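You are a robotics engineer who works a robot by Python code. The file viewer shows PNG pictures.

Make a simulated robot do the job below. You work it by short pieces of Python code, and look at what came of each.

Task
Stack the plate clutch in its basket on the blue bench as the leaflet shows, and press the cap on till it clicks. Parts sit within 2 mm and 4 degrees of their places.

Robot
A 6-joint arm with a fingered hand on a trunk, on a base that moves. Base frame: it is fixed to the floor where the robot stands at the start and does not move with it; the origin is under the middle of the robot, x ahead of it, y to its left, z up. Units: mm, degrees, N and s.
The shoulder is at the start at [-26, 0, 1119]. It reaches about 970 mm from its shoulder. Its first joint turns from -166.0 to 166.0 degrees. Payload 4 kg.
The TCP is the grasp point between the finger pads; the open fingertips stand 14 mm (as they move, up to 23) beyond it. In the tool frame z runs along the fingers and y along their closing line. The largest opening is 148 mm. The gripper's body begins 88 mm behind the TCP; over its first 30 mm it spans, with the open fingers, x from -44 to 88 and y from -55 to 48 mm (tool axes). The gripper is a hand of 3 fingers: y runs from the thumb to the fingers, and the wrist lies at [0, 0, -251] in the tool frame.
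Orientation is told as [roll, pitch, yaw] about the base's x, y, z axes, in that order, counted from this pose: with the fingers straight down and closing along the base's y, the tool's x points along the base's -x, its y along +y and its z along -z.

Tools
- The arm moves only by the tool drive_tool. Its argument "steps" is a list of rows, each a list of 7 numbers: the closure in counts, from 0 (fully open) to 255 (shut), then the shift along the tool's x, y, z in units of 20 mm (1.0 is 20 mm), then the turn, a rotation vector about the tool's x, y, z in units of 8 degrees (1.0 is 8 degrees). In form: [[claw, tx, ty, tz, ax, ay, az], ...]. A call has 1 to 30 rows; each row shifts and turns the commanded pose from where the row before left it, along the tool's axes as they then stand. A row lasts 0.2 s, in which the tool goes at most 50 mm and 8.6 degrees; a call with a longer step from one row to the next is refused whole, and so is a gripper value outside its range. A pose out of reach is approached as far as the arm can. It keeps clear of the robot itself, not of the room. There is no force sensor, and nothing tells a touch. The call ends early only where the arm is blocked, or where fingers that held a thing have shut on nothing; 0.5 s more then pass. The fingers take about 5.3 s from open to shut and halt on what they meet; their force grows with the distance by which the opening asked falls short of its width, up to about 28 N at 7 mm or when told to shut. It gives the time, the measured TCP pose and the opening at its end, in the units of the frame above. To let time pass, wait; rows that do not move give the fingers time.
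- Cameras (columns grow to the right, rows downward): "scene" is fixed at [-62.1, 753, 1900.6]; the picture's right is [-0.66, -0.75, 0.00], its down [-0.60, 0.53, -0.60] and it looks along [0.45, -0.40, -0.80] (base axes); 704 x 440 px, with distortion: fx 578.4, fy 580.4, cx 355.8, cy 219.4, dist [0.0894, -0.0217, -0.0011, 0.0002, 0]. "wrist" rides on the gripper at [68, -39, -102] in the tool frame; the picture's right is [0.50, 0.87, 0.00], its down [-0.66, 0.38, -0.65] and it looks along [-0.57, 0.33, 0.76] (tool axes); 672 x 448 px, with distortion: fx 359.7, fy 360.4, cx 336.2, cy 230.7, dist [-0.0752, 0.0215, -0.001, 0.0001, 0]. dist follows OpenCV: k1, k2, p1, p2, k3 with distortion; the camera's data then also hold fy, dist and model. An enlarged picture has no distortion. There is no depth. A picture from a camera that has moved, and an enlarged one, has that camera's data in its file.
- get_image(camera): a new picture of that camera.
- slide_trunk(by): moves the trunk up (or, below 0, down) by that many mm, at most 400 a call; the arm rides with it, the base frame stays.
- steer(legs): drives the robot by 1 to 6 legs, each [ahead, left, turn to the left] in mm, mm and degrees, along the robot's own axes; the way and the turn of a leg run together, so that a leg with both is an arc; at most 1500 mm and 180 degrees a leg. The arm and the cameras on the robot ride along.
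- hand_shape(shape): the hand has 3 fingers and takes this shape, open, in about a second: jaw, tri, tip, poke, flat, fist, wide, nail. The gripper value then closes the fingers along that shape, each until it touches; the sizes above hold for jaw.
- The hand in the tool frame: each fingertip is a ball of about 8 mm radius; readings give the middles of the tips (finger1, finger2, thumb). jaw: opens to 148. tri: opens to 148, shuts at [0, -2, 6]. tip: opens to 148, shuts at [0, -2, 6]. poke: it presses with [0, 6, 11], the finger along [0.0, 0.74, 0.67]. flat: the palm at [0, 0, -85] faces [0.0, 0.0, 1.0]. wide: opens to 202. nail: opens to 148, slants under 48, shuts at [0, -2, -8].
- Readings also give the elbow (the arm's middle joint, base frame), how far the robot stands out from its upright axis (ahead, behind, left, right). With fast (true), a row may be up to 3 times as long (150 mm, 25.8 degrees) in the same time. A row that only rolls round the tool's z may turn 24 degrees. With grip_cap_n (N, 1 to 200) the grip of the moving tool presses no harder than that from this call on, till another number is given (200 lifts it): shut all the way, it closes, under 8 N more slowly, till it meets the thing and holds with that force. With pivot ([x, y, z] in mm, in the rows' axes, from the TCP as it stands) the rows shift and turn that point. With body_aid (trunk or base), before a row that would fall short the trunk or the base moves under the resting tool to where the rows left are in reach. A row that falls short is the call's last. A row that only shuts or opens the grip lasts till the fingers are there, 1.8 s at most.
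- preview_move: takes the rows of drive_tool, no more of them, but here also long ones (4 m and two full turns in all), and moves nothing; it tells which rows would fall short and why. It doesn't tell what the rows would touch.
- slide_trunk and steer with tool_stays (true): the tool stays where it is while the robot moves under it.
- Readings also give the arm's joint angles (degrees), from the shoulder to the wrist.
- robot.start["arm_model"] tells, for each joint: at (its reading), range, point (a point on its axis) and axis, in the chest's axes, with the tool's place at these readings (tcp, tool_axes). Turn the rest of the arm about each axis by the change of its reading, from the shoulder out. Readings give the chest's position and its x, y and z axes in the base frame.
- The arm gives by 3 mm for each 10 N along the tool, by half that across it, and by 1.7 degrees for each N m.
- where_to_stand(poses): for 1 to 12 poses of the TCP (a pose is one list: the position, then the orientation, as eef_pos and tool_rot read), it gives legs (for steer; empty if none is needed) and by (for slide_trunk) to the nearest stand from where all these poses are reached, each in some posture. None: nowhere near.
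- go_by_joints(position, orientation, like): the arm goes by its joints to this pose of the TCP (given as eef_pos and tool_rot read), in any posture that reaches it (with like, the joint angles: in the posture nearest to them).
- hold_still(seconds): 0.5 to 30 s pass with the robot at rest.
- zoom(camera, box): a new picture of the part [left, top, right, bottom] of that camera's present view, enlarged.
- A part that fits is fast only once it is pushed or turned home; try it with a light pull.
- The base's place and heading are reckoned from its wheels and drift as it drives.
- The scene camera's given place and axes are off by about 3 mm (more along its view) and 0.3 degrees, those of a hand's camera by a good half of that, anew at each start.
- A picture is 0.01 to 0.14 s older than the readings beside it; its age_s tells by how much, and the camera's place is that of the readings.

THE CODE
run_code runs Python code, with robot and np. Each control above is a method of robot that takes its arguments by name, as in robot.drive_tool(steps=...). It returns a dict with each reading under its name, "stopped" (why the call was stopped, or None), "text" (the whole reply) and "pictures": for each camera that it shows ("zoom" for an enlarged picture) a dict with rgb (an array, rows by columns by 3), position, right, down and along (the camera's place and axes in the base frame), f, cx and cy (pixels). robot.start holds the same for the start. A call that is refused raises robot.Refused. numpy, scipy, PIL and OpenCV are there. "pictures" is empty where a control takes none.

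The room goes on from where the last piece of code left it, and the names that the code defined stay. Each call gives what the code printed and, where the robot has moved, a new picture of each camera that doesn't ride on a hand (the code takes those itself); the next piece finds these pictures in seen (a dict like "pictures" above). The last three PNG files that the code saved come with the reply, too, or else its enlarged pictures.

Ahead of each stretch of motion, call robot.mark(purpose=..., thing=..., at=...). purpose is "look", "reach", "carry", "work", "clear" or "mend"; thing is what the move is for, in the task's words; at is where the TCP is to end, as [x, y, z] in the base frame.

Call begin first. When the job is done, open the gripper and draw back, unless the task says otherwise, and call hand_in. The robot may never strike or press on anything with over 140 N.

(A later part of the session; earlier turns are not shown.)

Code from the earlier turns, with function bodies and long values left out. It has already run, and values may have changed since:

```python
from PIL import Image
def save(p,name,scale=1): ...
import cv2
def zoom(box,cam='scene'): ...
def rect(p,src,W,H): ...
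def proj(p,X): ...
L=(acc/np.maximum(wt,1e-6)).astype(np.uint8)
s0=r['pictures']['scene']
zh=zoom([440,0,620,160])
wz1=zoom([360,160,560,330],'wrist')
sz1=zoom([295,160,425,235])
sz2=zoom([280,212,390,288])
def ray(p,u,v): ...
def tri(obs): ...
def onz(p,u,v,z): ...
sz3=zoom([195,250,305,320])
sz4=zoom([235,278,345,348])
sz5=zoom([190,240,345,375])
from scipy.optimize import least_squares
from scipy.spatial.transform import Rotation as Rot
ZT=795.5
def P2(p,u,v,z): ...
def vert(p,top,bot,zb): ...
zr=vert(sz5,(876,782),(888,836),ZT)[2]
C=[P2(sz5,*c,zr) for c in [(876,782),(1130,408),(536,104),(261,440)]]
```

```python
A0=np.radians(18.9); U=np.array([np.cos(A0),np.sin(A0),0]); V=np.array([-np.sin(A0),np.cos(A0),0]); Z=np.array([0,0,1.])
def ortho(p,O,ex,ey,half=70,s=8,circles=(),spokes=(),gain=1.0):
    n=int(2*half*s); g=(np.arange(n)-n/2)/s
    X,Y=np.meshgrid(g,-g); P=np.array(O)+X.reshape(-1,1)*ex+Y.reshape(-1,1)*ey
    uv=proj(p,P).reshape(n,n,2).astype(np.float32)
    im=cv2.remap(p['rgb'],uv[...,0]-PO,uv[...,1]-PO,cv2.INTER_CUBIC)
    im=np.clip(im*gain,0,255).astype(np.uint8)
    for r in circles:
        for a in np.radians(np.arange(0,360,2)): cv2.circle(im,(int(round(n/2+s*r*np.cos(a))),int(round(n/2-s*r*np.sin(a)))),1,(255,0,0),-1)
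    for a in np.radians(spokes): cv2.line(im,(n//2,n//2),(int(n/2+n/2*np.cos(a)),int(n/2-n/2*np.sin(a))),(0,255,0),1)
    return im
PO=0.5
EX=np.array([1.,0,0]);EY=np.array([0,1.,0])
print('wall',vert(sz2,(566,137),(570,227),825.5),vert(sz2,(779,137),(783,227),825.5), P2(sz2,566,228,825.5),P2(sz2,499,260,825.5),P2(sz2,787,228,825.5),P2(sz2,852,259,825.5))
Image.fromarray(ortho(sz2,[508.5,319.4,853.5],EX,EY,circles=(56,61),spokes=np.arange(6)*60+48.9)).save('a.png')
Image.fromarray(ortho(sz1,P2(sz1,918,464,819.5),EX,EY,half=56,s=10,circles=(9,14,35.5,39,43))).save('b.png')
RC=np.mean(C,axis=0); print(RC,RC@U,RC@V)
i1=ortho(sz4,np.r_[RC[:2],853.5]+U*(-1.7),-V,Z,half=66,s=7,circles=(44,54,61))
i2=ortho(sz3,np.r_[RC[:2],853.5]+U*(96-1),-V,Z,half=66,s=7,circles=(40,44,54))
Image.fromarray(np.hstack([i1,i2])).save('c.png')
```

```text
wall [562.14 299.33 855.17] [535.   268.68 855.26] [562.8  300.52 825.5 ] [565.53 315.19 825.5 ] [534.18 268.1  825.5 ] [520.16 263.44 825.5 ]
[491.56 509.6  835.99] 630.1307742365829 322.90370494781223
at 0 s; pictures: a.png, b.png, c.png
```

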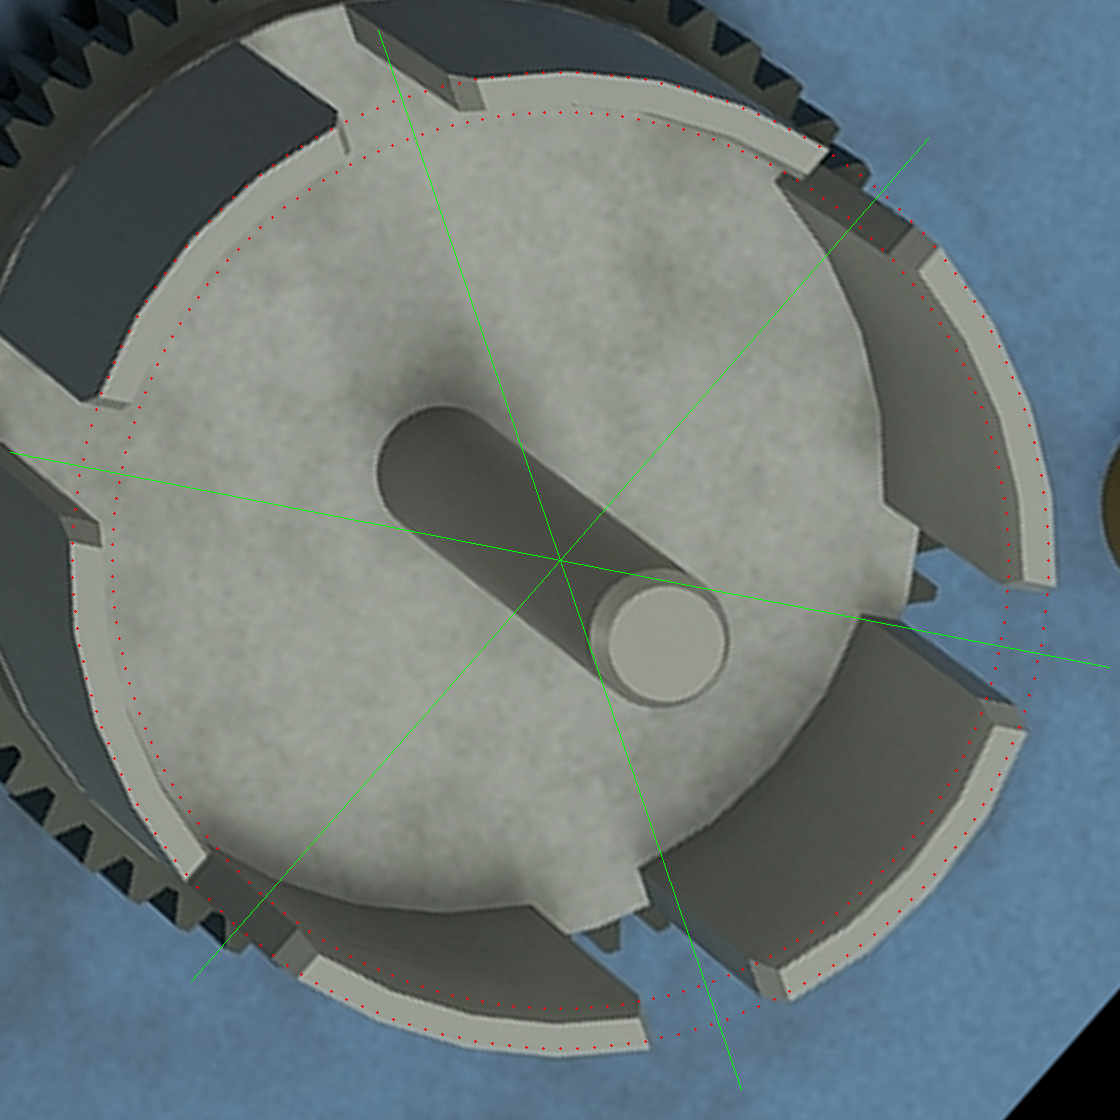

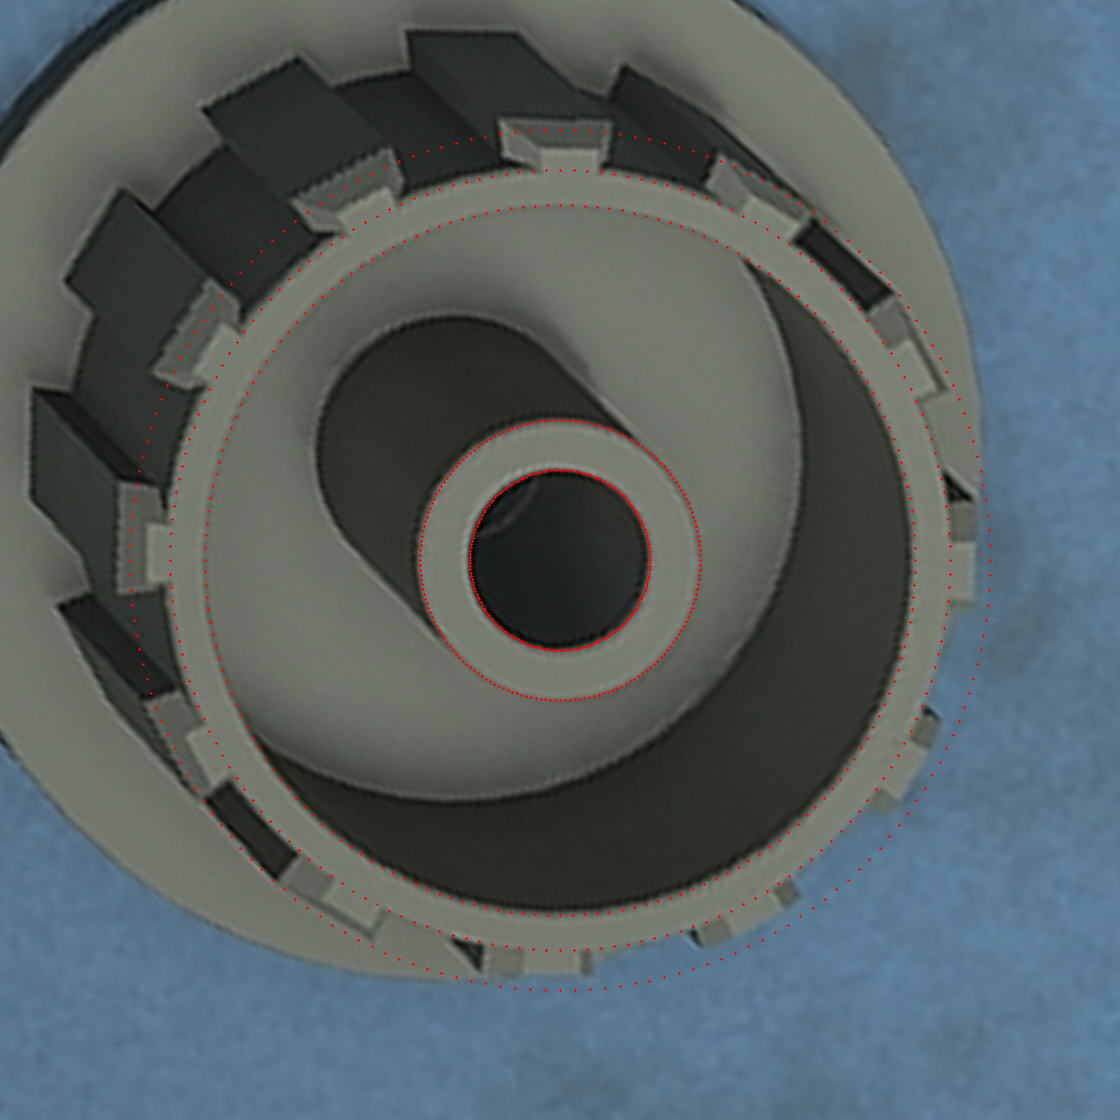

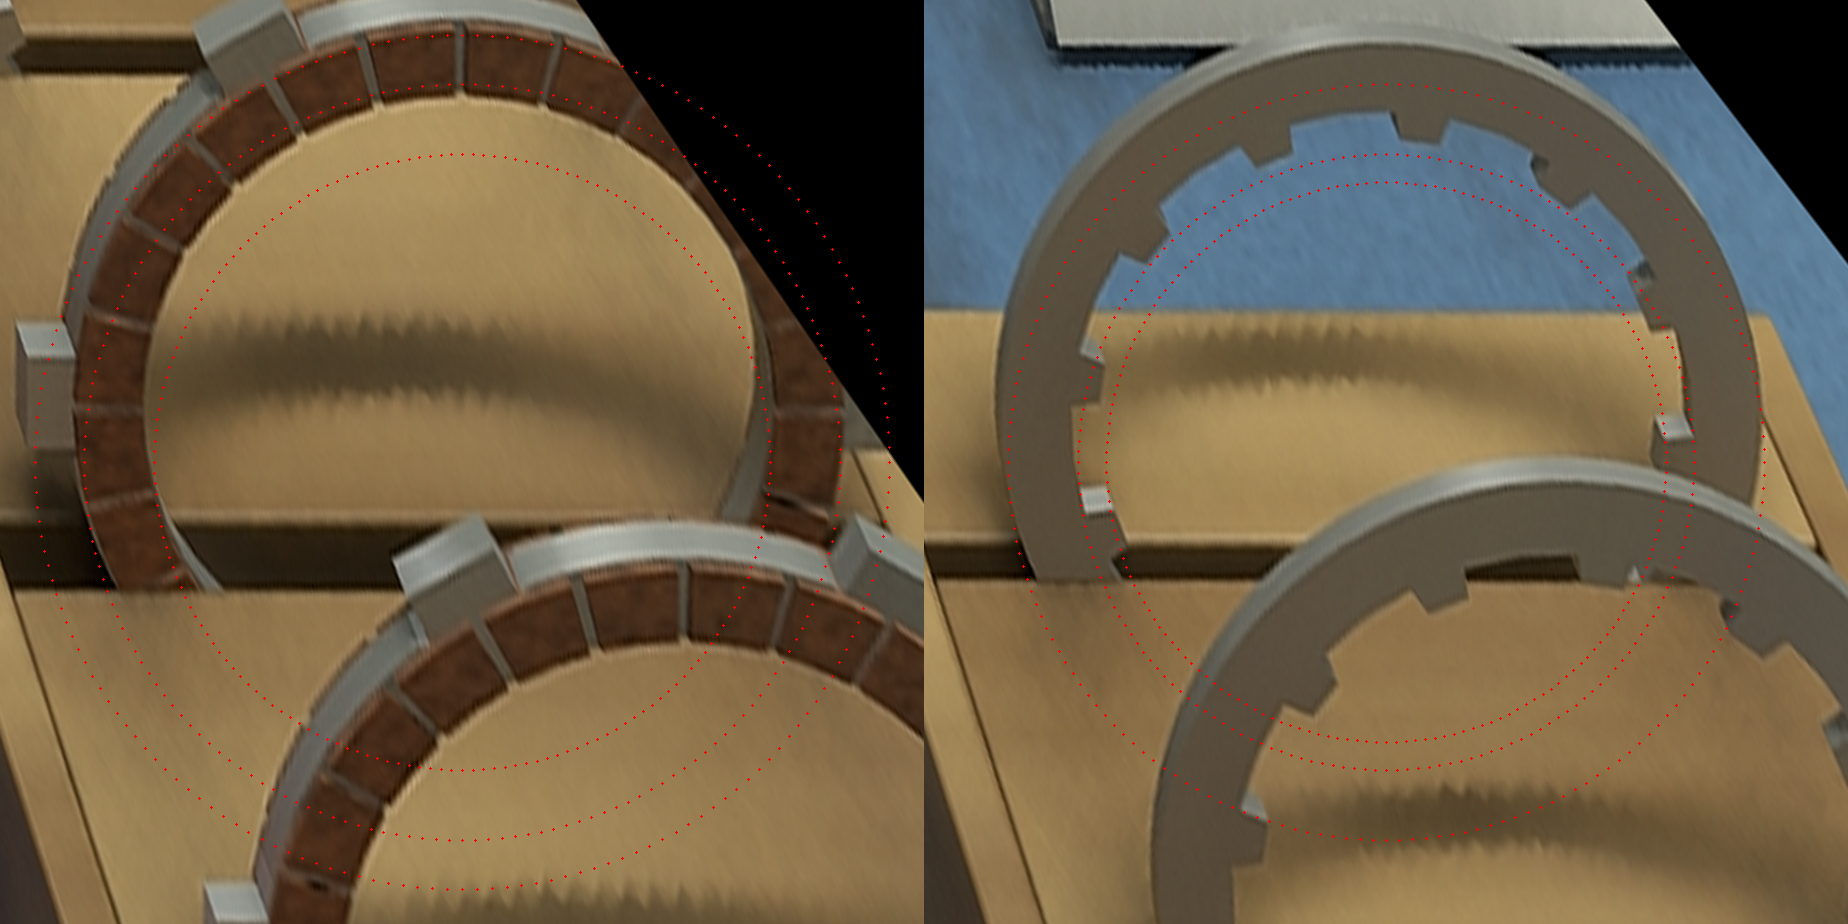

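```python
AM=robot.start['arm_model']; JI=[0,1,3,4,5,6]
AT=np.array(AM['at']);RG=np.array(AM['range']);PT=np.array(AM['point']);AXS=np.array(AM['axis'])
R0=np.diag([-1.,1,-1])
def rpy2R(r): return Rot.from_euler('xyz',r,degrees=True).as_matrix()@R0
def R2rpy(R): return Rot.from_matrix(R@R0.T).as_euler('xyz',degrees=True)
def rv(a,deg): a=np.array(a,float); return Rot.from_rotvec(a/np.linalg.norm(a)*np.radians(deg)).as_matrix()
def fk(q,cp,cR,pts=False):
    R=np.eye(3);t=np.zeros(3);P=[]
    for k,j in enumerate(JI):
        P.append(cp+cR@(R@PT[j]+t))
        Rj=rv(AXS[j],q[k]-AT[j]); t=R@(PT[j]-Rj@PT[j])+t; R=R@Rj
    p=cp+cR@(R@np.array(AM['tcp'])+t); Rt=cR@R@np.array(AM['tool_axes']).T
    return (p,Rt,np.array(P)) if pts else (p,Rt)
def ik(p,R,q0,cp,cR):
    def f(q):
        a,b=fk(q,cp,cR); return np.r_[a-p,300*Rot.from_matrix(b@R.T).as_rotvec()]
    s=least_squares(f,q0,method='lm'); return s.x,np.linalg.norm(s.fun)
S0=robot.start; cp0=np.array(S0['chest position']); cR0=np.array(S0['chest axes']).T
print(fk(AT[JI],cp0,cR0,True))
def chest(x,y,h,dz=0): Rz=rv(Z,h); return np.array([x,y,dz])+Rz@cp0, Rz@cR0
def down(yaw): return rpy2R([0,0,yaw])
def side(az,pitch,thumb_up=True):
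    z=np.array([np.cos(np.radians(az))*np.cos(np.radians(pitch)),np.sin(np.radians(az))*np.cos(np.radians(pitch)),-np.sin(np.radians(pitch))])
    up=Z-z*z[2]; up/=np.linalg.norm(up); y=-up if thumb_up else up
    return np.c_[np.cross(y,z),y,z]
def interp(a,b,s): return a[0]+(b[0]-a[0])*s, Rot.from_rotvec(s*Rot.from_matrix(b[1]@a[1].T).as_rotvec()).as_matrix()@a[1]
def track(poses,q,cp,cR,n=8):
    out=[]
    for a,b in zip(poses[:-1],poses[1:]):
        for s in np.linspace(0,1,n+1)[1:]:
            q,e=ik(*interp(a,b,s),q,cp,cR); out.append(np.r_[q,e])
    return np.array(out)
BC=np.array([508.5,319.4,0])
for base in [(60,180,0),(80,120,0),(40,280,0)]:
  cp,cR=chest(*base)
  for tu in (True,False):
    yaw=108.9 if tu else -71.1
    for du in (-96,96):
      pk=(np.r_[RC[:2],960]+U*du,down(yaw))
      q,e=ik(*pk,np.array([-30,20,100,0,50,-160 if tu else 20]),cp,cR)
      print(base,tu,du,q.round(),round(e,1))
    for az in (18.9,48.9,78.9,108.9,138.9,-41.1):
      R=side(az,15,tu); pl=(BC+Z*875-48*R[:,2],R)
      T=track([pk,pl],q,cp,cR,12); print('   ',az,T[-1].round(),'min',T.min(0).round()[3:6],'max',T.max(0).round()[2:])
```

```text
(array([ 399.01,  -89.5 , 1059.7 ]), array([[-1., -0.,  0.],
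       [ 0.,  1., -0.],
       [-0., -0., -1.]]), array([[ -48.67,   -0.7 ,  952.36],
       [ -25.58,   -0.7 , 1118.27],
       [  99.95,  -17.7 , 1472.66],
       [ 209.89,  -43.2 , 1442.12],
       [ 398.94,  -89.5 , 1310.31],
       [ 398.9 ,  -89.5 , 1240.35]]))
(60, 180, 0) True -96 [ -41.   21.  109.   -7.   44. -153.] 0.0
(60, 180, 0) True 96 [ -34.   47.   60.   -5.   67. -163.] 0.0
    18.9 [ -12.   52.  149. -187.  104.   -5.    0.] min [-187.   10. -161.] max [149.  -7. 104.  -3.   0.]
    48.9 [  14.   48.  137.  119.   82. -370.    0.] min [  -5.    6. -370.] max [ 139.  142.   82. -166.    0.]
    78.9 [  18.   51.  111.   81.   79. -349.    0.] min [  -3.   21. -349.] max [ 121.   97.   79. -170.    0.]
    108.9 [  13.   61.   78.   56.   95. -333.    0.] min [  -0.   34. -333.] max [ 104.   67.   95. -174.    0.]
    138.9 [   4.   80.   32.   44.  123. -322.    0.] min [   2.   46. -322.] max [  88.   50.  123. -178.    0.]
    -41.1 [-50.  52. 115. -88.  81.  -7.   0.] min [ -90.   39. -154.] max [117. -11.  81.  -7.   0.]
(60, 180, 0) False -96 [-41.  21. 109.  -7.  44.  27.] 0.0
(60, 180, 0) False 96 [-34.  47.  60.  -5.  67.  17.] 0.0
    18.9 [ -12.   52.  149. -187.  104.  175.    0.] min [-187.   10.   19.] max [149.  -7. 104. 177.   0.]
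    48.9 [  14.   48.  137.  119.   82. -190.    0.] min [  -5.    6. -190.] max [139. 142.  82.  14.   0.]
    78.9 [  18.   51.  111.   81.   79. -169.    0.] min [  -3.   21. -169.] max [121.  97.  79.  10.   0.]
    108.9 [  13.   61.   78.   56.   95. -153.    0.] min [  -0.   34. -153.] max [104.  67.  95.   6.   0.]
    138.9 [   4.   80.   32.   44.  123. -142.    0.] min [   2.   46. -142.] max [ 88.  50. 123.   2.   0.]
    -41.1 [-50.  52. 115. -88.  81. 173.   0.] min [-90.  39.  26.] max [117. -11.  81. 173.   0.]
(80, 120, 0) True -96 [ -47.   25.  103.   -8.   47. -146.] 0.0
(80, 120, 0) True 96 [ -40.   51.   51.   -5.   71. -158.] 0.0
    18.9 [ -28.   53.  149. -170.  104.    1.    0.] min [-170.   15. -155.] max [149.  -9. 104.   1.   0.]
    48.9 [   3.   49.  141.  -50.  -86. -194.    0.] min [ -50.  -86. -209.] max [ 142.   30.   55. -160.    0.]
    78.9 [  11.   49.  117.   89.   77. -354.    0.] min [  -4.   17. -354.] max [ 125.  107.   77. -164.    0.]
    108.9 [   7.   58.   87.   61.   89. -335.    0.] min [  -2.   31. -335.] max [ 106.   73.   89. -168.    0.]
    138.9 [  -1.   74.   46.   45.  114. -325.    0.] min [   1.   44. -325.] max [  89.   53.  114. -172.    0.]
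    -41.1 [-57.  55. 108. -81.  83. -12.   0.] min [ -83.   44. -148.] max [110. -12.  83. -12.   0.]
(80, 120, 0) False -96 [-47.  25. 103.  -8.  47.  34.] 0.0
(80, 120, 0) False 96 [-40.  51.  51.  -5.  71.  22.] 0.0
    18.9 [ -28.   53.  149. -170.  104.  181.    0.] min [-170.   15.   25.] max [149.  -9. 104. 181.   0.]
    48.9 [  3.  49. 141. -50. -86. -14.   0.] min [-50. -86. -29.] max [142.  29.  55.  21.   0.]
    78.9 [  11.   49.  117.   89.   77. -174.    0.] min [  -4.   17. -174.] max [125. 107.  77.  16.   0.]
    108.9 [   7.   58.   87.   61.   89. -155.    0.] min [  -2.   31. -155.] max [106.  73.  89.  12.   0.]
    138.9 [  -1.   74.   46.   45.  114. -145.    0.] min [   1.   44. -145.] max [ 90.  53. 114.   8.   0.]
    -41.1 [-57.  55. 108. -81.  83. 168.   0.] min [-83.  44.  32.] max [110. -12.  83. 168.   0.]
(40, 280, 0) True -96 [ -28.   16.  116.   -6.   41. -166.] 0.0
(40, 280, 0) True 96 [ -25.   41.   71.   -4.   62. -172.] 0.0
    18.9 [  12.   51.  147.  -31.  -97. -191.    0.] min [ -31.  -97. -208.] max [ 148.   25.   48. -167.    0.]
    48.9 [  29.   49.  127.  103.   79. -362.    0.] min [  -2.   14. -362.] max [ 133.  121.   79. -177.    0.]
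    78.9 [  28.   54.   98.   71.   85. -342.    0.] min [   0.   27. -342.] max [ 116.   83.   85. -181.    0.]
    108.9 [  21.   67.   63.   51.  105. -329.    0.] min [   3.   39. -329.] max [ 100.   59.  105. -185.    0.]
    138.9 [  12.   89.   12.   44.  134. -319.   19.] min [   5.   49. -319.] max [  88.   45.  134. -189.   19.]
    -41.1 [ -38.   49.  126. -101.   80.    1.    0.] min [-105.   30. -163.] max [127. -10.  80.   1.   0.]
(40, 280, 0) False -96 [-28.  16. 116.  -6.  41.  14.] 0.0
(40, 280, 0) False 96 [-25.  41.  71.  -4.  62.   8.] 0.0
    18.9 [ 12.  51. 147. -31. -97. -11.   0.] min [-31. -97. -28.] max [148.  25.  48.  13.   0.]
    48.9 [  29.   49.  127.  103.   79. -182.    0.] min [  -2.   14. -182.] max [133. 121.  79.   3.   0.]
    78.9 [  28.   54.   98.   71.   85. -162.    0.] min [   0.   27. -162.] max [116.  83.  85.  -1.   0.]
    108.9 [  21.   67.   63.   51.  105. -149.    0.] min [   3.   39. -149.] max [100.  59. 105.  -5.   0.]
    138.9 [  12.   89.   12.   44.  134. -139.   19.] min [   5.   49. -139.] max [ 88.  45. 134.  -9.  19.]
    -41.1 [ -38.   49.  126. -101.   80.  181.    0.] min [-105.   30.   17.] max [127. -10.  80. 181.   0.]
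at 0 s; pictures: none, as the robot has not moved
```

```python
z=zoom([380,150,704,440]); save(z,'a.png',2)
Image.fromarray(L[155:590,420:1570]).resize((2300,870),Image.LANCZOS).save('b.png')
def pose6(p,R): return [float(x) for x in np.r_[p,R2rpy(R)].round(1)]
ps=[pose6(np.r_[RC[:2],903]+96*U,down(-71.1)),pose6(np.r_[RC[:2],1030]+96*U,down(-71.1)),pose6([668,211,812],down(-71.1)),pose6(BC+Z*875-48*side(78.9,12)[:,2],side(78.9,12))]
print(robot.where_to_stand(poses=ps)['text'])
```

```text
legs: [[225.0, 150.0, 0.0]]
by: 0.0
at 0 s; pictures: scene, a.png
```

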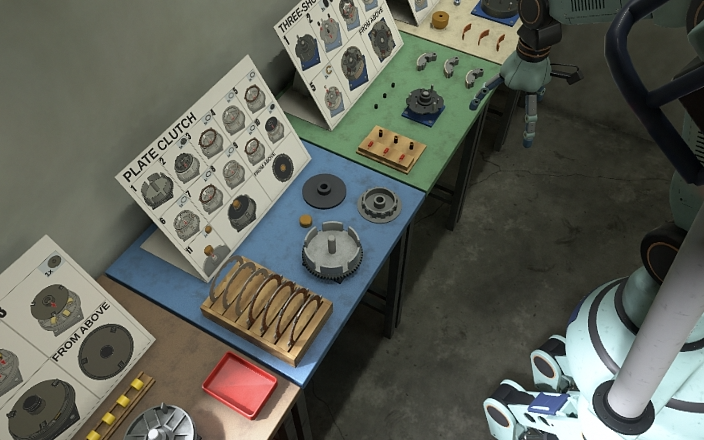

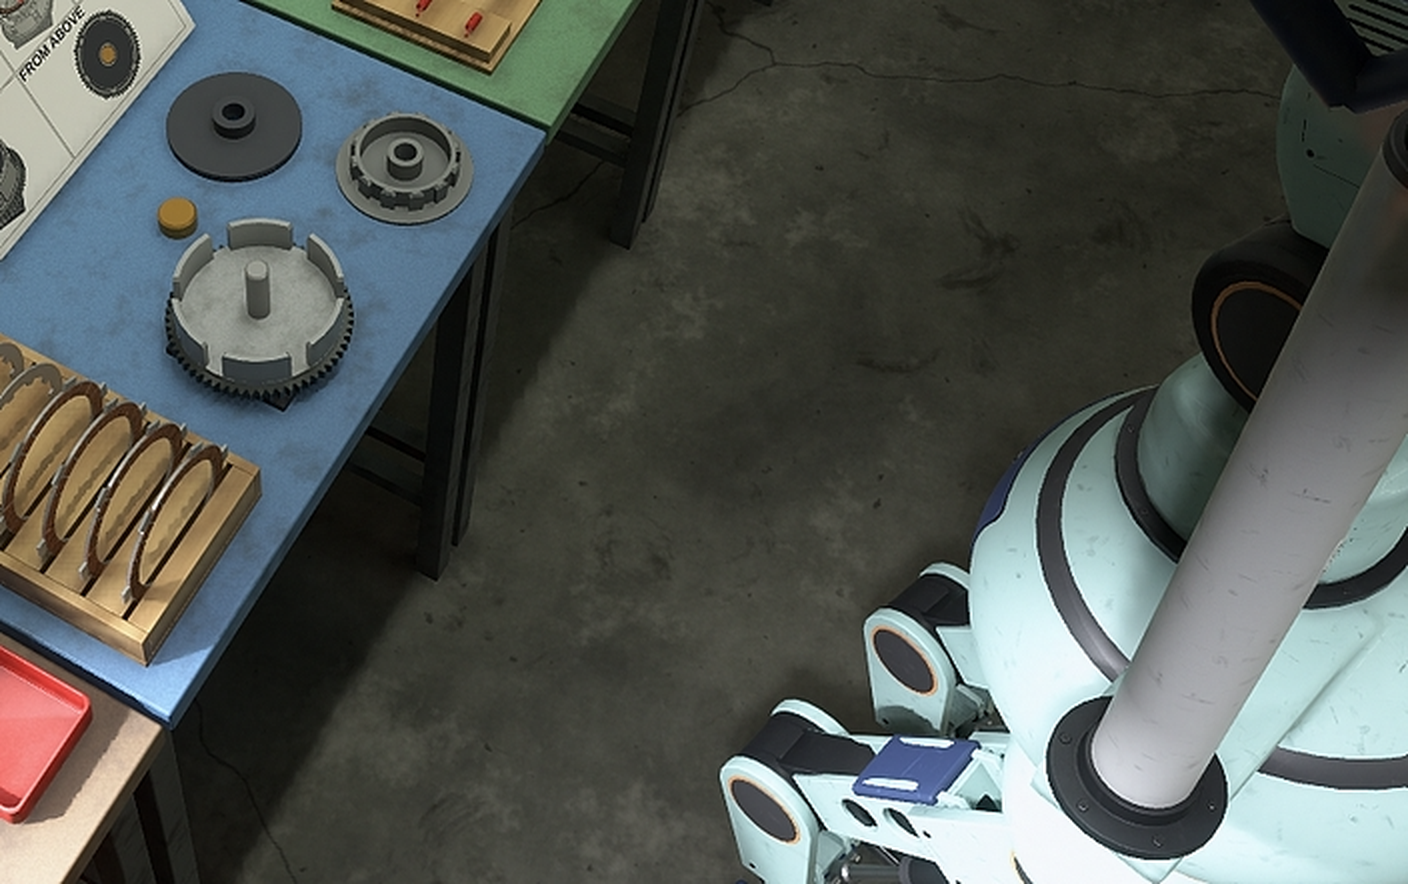

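View /workdir/runs/start0/b.png

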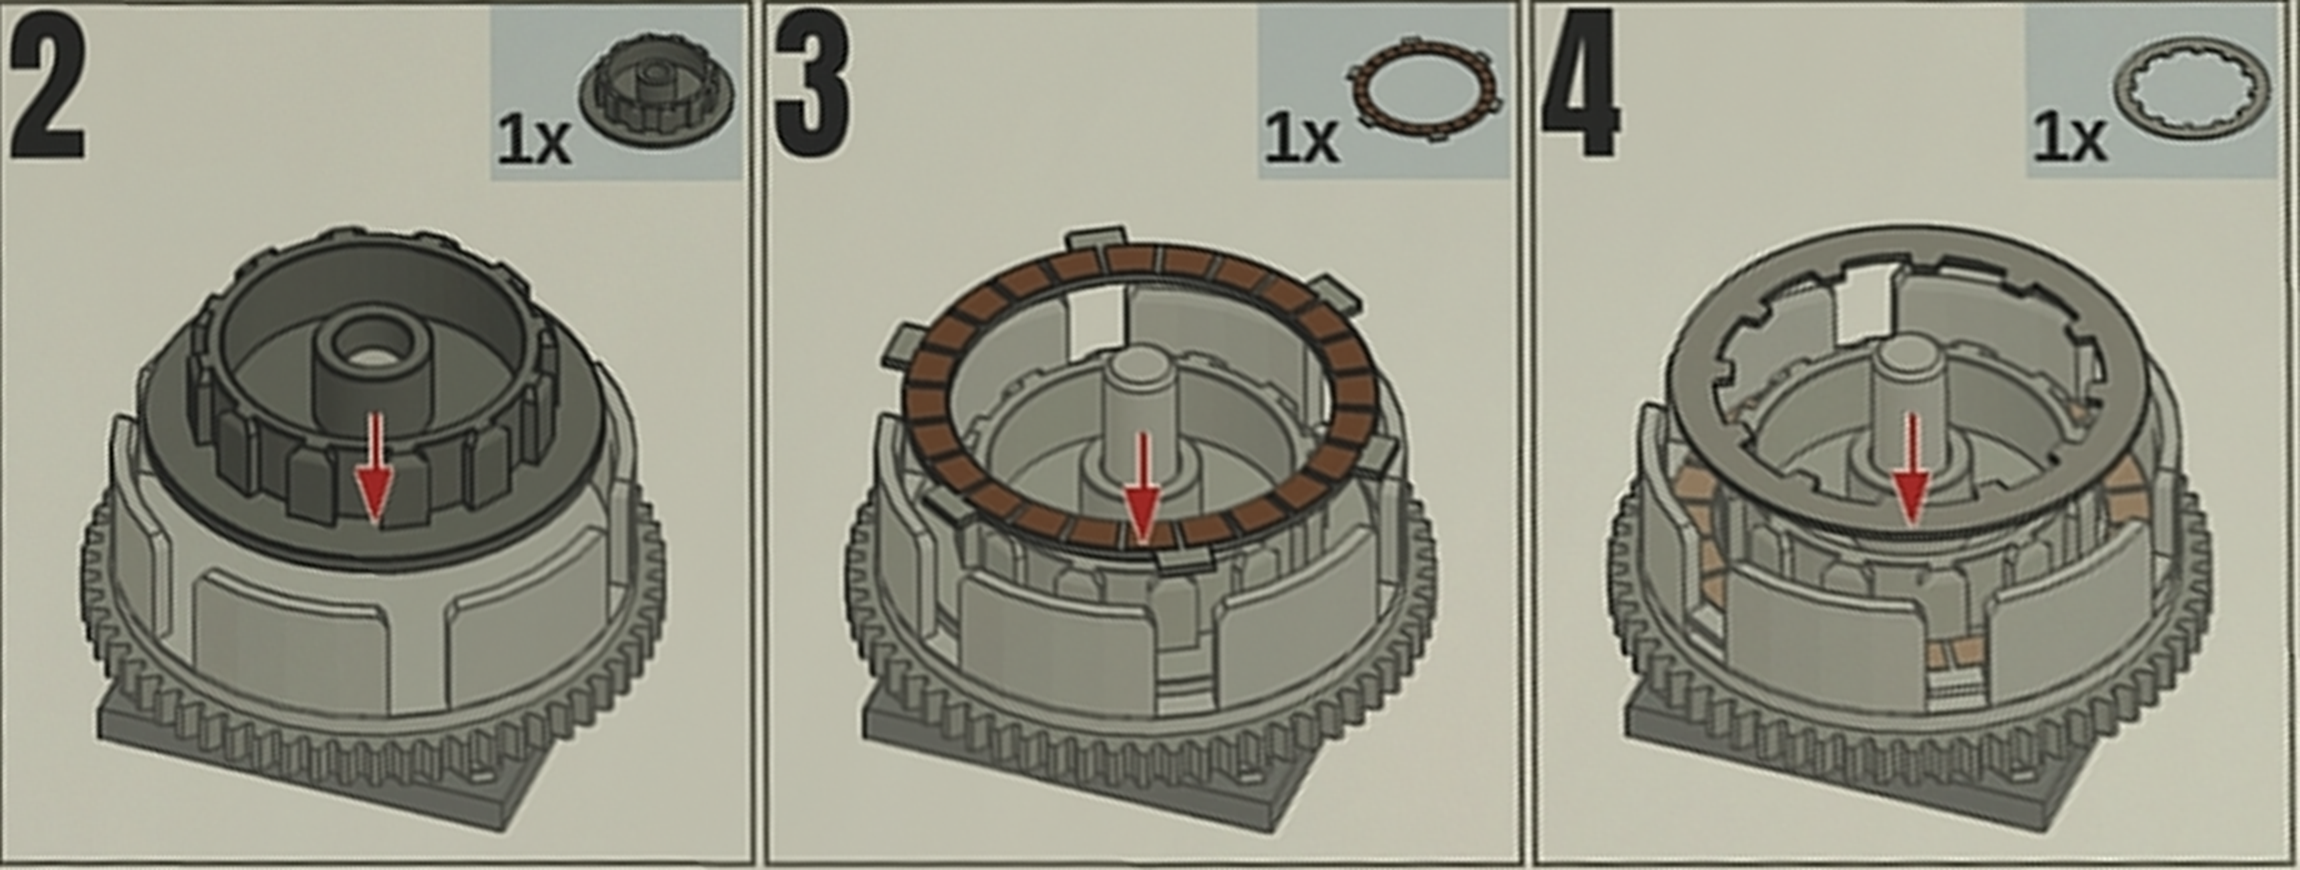

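```python
robot.mark(purpose='reach',thing='hub',at=[528,71,1061])
r=robot.steer(legs=[[130,160,0]]); print(r['text'])
last=r
w1=robot.get_image(camera='wrist'); print(w1['text']); w1=w1['pictures']['wrist']; save(w1,'a.png',2)
print({k:v for k,v in w1.items() if k!='rgb'})
print({k:v for k,v in robot.get_image(camera='scene')['pictures']['scene'].items() if k!='rgb'})
```

```text
time_s: 2.1
eef_pos: [526.3, 71.3, 1060.5]
tool_rot: [0.0, 0.1, 0.2]
opening: 147.7
shape: jaw
fingertips: [[71.1, 41.3, 5.8], [-71.3, 41.2, 6.5], [-0.4, -82.0, 5.4]]
joint angles: [12.7, 6.1, 0.0, 110.3, 2.1, 55.9, -103.7]
elbow: [226.7, 143.4, 1476.7]
trunk travel left (down, up): [-269.0, 47.0]
robot x, y, heading: [129.6, 157.6, 0.4]
stands out: [481.0, 282.0, 331.0, 260.0]
chest position: [72.3, 159.6, 1123.7]
chest axes: [[0.9905, 0.0028, -0.1375], [-0.0028, 1.0, 0.0006], [0.1375, -0.0002, 0.9905]]
taken
{'position': array([ 458.8,   31.8, 1163.1]), 'right': array([-0.5 ,  0.87,  0.  ]), 'down': array([0.65, 0.38, 0.66]), 'along': array([ 0.57,  0.33, -0.76]), 'f': 359.7, 'cx': 336.2, 'cy': 230.7, 'fy': 360.4, 'dist': array([-0.08,  0.02, -0.  ,  0.  ,  0.  ]), 'model': 'radial', 'age_s': 0.04}
{'position': array([ -62.1,  753. , 1900.6]), 'right': array([-0.66, -0.75,  0.  ]), 'down': array([-0.6 ,  0.53, -0.6 ]), 'along': array([ 0.45, -0.4 , -0.8 ]), 'f': 578.4, 'cx': 355.8, 'cy': 219.4, 'fy': 580.4, 'dist': array([ 0.09, -0.02, -0.  ,  0.  ,  0.  ]), 'model': 'radial', 'age_s': 0.113}
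at 2 s; pictures: scene, a.png
```

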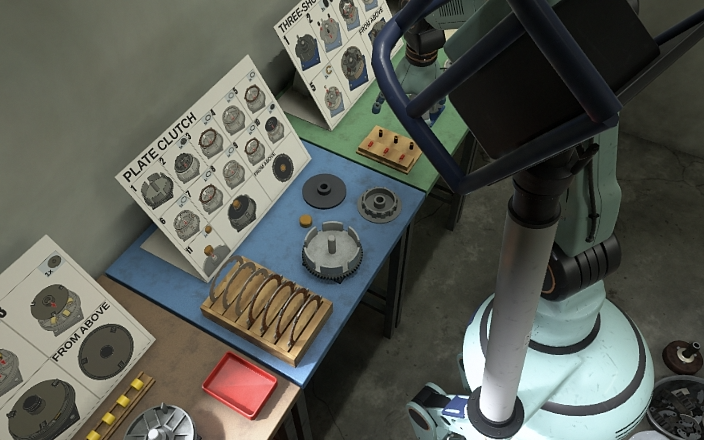

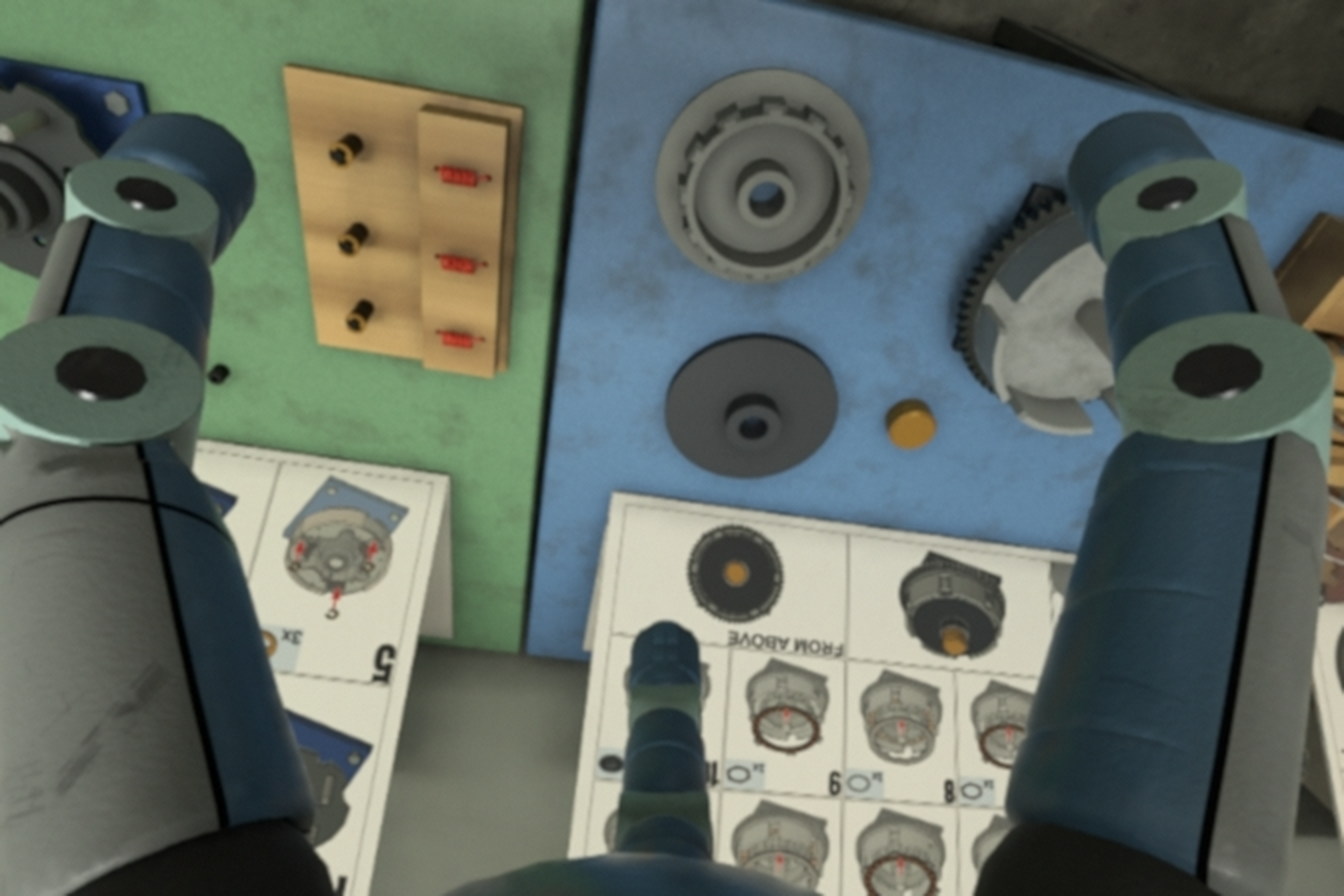

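```python
def onplane(p,u,v,O,n):
    d=ray(p,u,v);c=np.array(p['position']);return c+d*((O-c)@n)/(d@n)
T0=np.array(S0['eef_pos']); er=np.array([np.cos(np.radians(30)),.5,0]); en=np.cross(Z,er)
for nm,uv,off in [('base',(552,412),0),('j1',(459,497),9),('j2',(413,555),8.5),('tip',(398,585),0)]:
    X=onplane(zh,uv[0]/2,uv[1]/2,T0+en*off,en)-T0; print(nm,X@er,-X[2])
def cur(r=None):
    r=r or last; return np.array(r['eef_pos'],float),rpy2R(r['tool_rot'])
def rows_from(poses,claws):
    rows=[]
    for (a,b,c) in zip(poses[:-1],poses[1:],claws):
        t=a[1].T@(b[0]-a[0])/20; w=Rot.from_matrix(a[1].T@b[1]).as_rotvec(degrees=True)/8
        rows.append([float(c)]+[round(float(x),5) for x in np.r_[t,w]])
    return rows
Rs=side(78.9,12)
seq=[cur(),(np.array([548,137,820.]),down(-30)),(BC+Z*920,down(-41)),(np.r_[RC[:2],903]-96*U,down(-71.1)),(np.r_[RC[:2],1010]-96*U,down(-71.1)),(BC+Z*875-48*Rs[:,2],Rs),(np.r_[RC[:2],1010]+96*U,down(-71.1)),(np.r_[RC[:2],903]+96*U,down(-71.1)),(np.array([668,211,812.]),down(-71.1))]
print(robot.preview_move(steps=rows_from(seq,[0]*20))['text'])
```

```text
base 41.86423108307499 -85.9347614438525
j1 66.58022117184507 -47.54809291927131
j2 78.35683830033412 -15.961229310668614
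tip 81.96922953850634 7.305778942794859
every row is in reach
fingertips at the last pose, as now bent (base frame): [[686.0, 292.0, 807.0], [732.0, 158.0, 807.0], [593.0, 185.0, 806.0]]
at 2 s; pictures: scene
```

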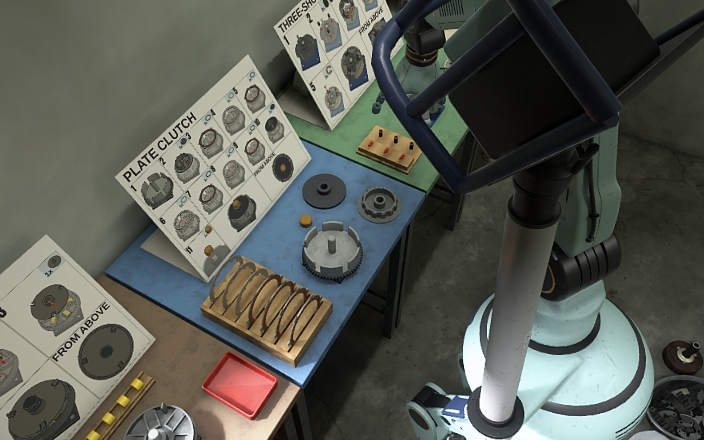

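```python
CMD=cur(); CLAW=0.
def plan(wps,v=40.,w=7.5,blend=0,nmin=1):
    P=[CMD]+list(wps); cost=[]
    for a,b in zip(P[:-1],P[1:]):
        cost.append(max(np.linalg.norm(b[0]-a[0])/v,np.degrees(Rot.from_matrix(a[1].T@b[1]).magnitude())/w,1e-6))
    cs=np.r_[0,np.cumsum(cost)]; tot=cs[-1]
    def at(s):
        s=min(max(s,0),tot); i=min(np.searchsorted(cs,s,side='right')-1,len(cost)-1); return interp(P[i],P[i+1],(s-cs[i])/cost[i])
    def sm(s):
        b=min(blend,s,tot-s)
        if b<1e-6: return at(s)
        Q=[at(s+d) for d in np.linspace(-b,b,9)]
        return np.mean([q[0] for q in Q],0),Rot.from_matrix([q[1] for q in Q]).mean().as_matrix()
    n=nmin
    while True:
        sp=np.array([min(1,(i+1)/2.5,(n-i)/3.) for i in range(n)])
        if sp.sum()>=tot: break
        n+=1
    return [CMD]+[sm(s) for s in np.cumsum(sp)/sp.sum()*tot]
def show(r):
    p,R=cur(r); print('t',r['time_s'],'pos',p,'rot',r['tool_rot'],'err',p-CMD[0],Rot.from_matrix(R@CMD[1].T).as_rotvec(degrees=True),'open',r['opening'],'tips',r['fingertips'],'q',r['joint angles'],'stopped',r['stopped'])
def run(poses,claws,**kw):
    global CMD,CLAW,last
    rows=rows_from(poses,claws)
    for i in range(0,len(rows),30):
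        last=robot.drive_tool(steps=rows[i:i+30],**kw)
        if last['stopped']: print(last['text']); CMD=cur(); CLAW=claws[-1]; raise RuntimeError('stopped')
    CMD=poses[-1]; CLAW=claws[-1]; show(last); return last
def move(wps,claw=None,v=40.,w=7.5,blend=0,nmin=1,**kw):
    poses=plan(wps,v,w,blend,nmin); c=CLAW if claw is None else claw
    return run(poses,[c]*(len(poses)-1),**kw)
def grip(c,n=1,**kw): return run([CMD]*(n+1),[c]*n,**kw)
def zat(X,half,cam='scene',ref=None):
    ref=ref or (s0 if cam=='scene' else robot.get_image(camera='wrist')['pictures']['wrist'])
    u,v=proj(ref,X)[0]; H,W=ref['rgb'].shape[:2]; hh=half*H/W
    u=min(max(u,half),W-half); v=min(max(v,hh),H-hh)
    return zoom([int(round(u-half)),int(round(v-hh)),int(round(u+half)),int(round(v+hh))],cam)
def wpic():
    p=robot.get_image(camera='wrist')['pictures']['wrist']; p['tcp']=cur(); return p
w1['tcp']=cur()
w1z=zoom([310,20,600,250],'wrist'); w1z['tcp']=cur()
robot.mark(purpose='reach',thing='hub',at=[548,137,828])
move([(np.array([548,137.5,885.]),down(0.5))],claw=75)
print(last['text'])
w2=wpic(); save(w2,'a.png',2); print({k:v for k,v in w2.items() if k!='rgb'})
s2=zat([548,137,870],80); save(s2,'b.png',2)
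```

```text
t 4.0 pos [550.8 140.3 884.4] rot [0.0, 0.1, 0.2] err [ 2.8  2.8 -0.6] [-0.   0.1 -0.3] open 101.1 tips [[52.8, 30.0, 5.8], [-52.5, 29.7, 7.0], [0.7, -60.0, 5.9]] q [2.9, 25.3, 0.0, 115.8, 0.7, 31.1, -93.4] stopped None
time_s: 4.0
eef_pos: [550.8, 140.3, 884.4]
tool_rot: [0.0, 0.1, 0.2]
opening: 101.1
shape: jaw
fingertips: [[52.8, 30.0, 5.8], [-52.5, 29.7, 7.0], [0.7, -60.0, 5.9]]
joint angles: [2.9, 25.3, 0.0, 115.8, 0.7, 31.1, -93.4]
elbow: [338.4, 150.0, 1410.8]
joints allow a turn about the tool's z of: [260.0, -80.0]
trunk travel left (down, up): [-269.0, 47.0]
robot x, y, heading: [129.9, 158.0, 0.4]
stands out: [496.0, 282.0, 332.0, 260.0]
chest position: [73.9, 161.6, 1124.2]
chest axes: [[0.9905, 0.0027, -0.1378], [-0.0028, 1.0, 0.0], [0.1378, 0.0004, 0.9905]]
{'position': array([482.4,  99.8, 985.4]), 'right': array([-0.5 ,  0.86, -0.  ]), 'down': array([0.65, 0.38, 0.65]), 'along': array([ 0.57,  0.33, -0.76]), 'f': 359.7, 'cx': 336.2, 'cy': 230.7, 'fy': 360.4, 'dist': array([-0.08,  0.02, -0.  ,  0.  ,  0.  ]), 'model': 'radial', 'age_s': 0.043, 'tcp': (array([550.8, 140.3, 884.4]), array([[-1., -0., -0.],
       [-0.,  1., -0.],
       [ 0.,  0., -1.]]))}
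at 4 s; pictures: scene, a.png, b.png
```

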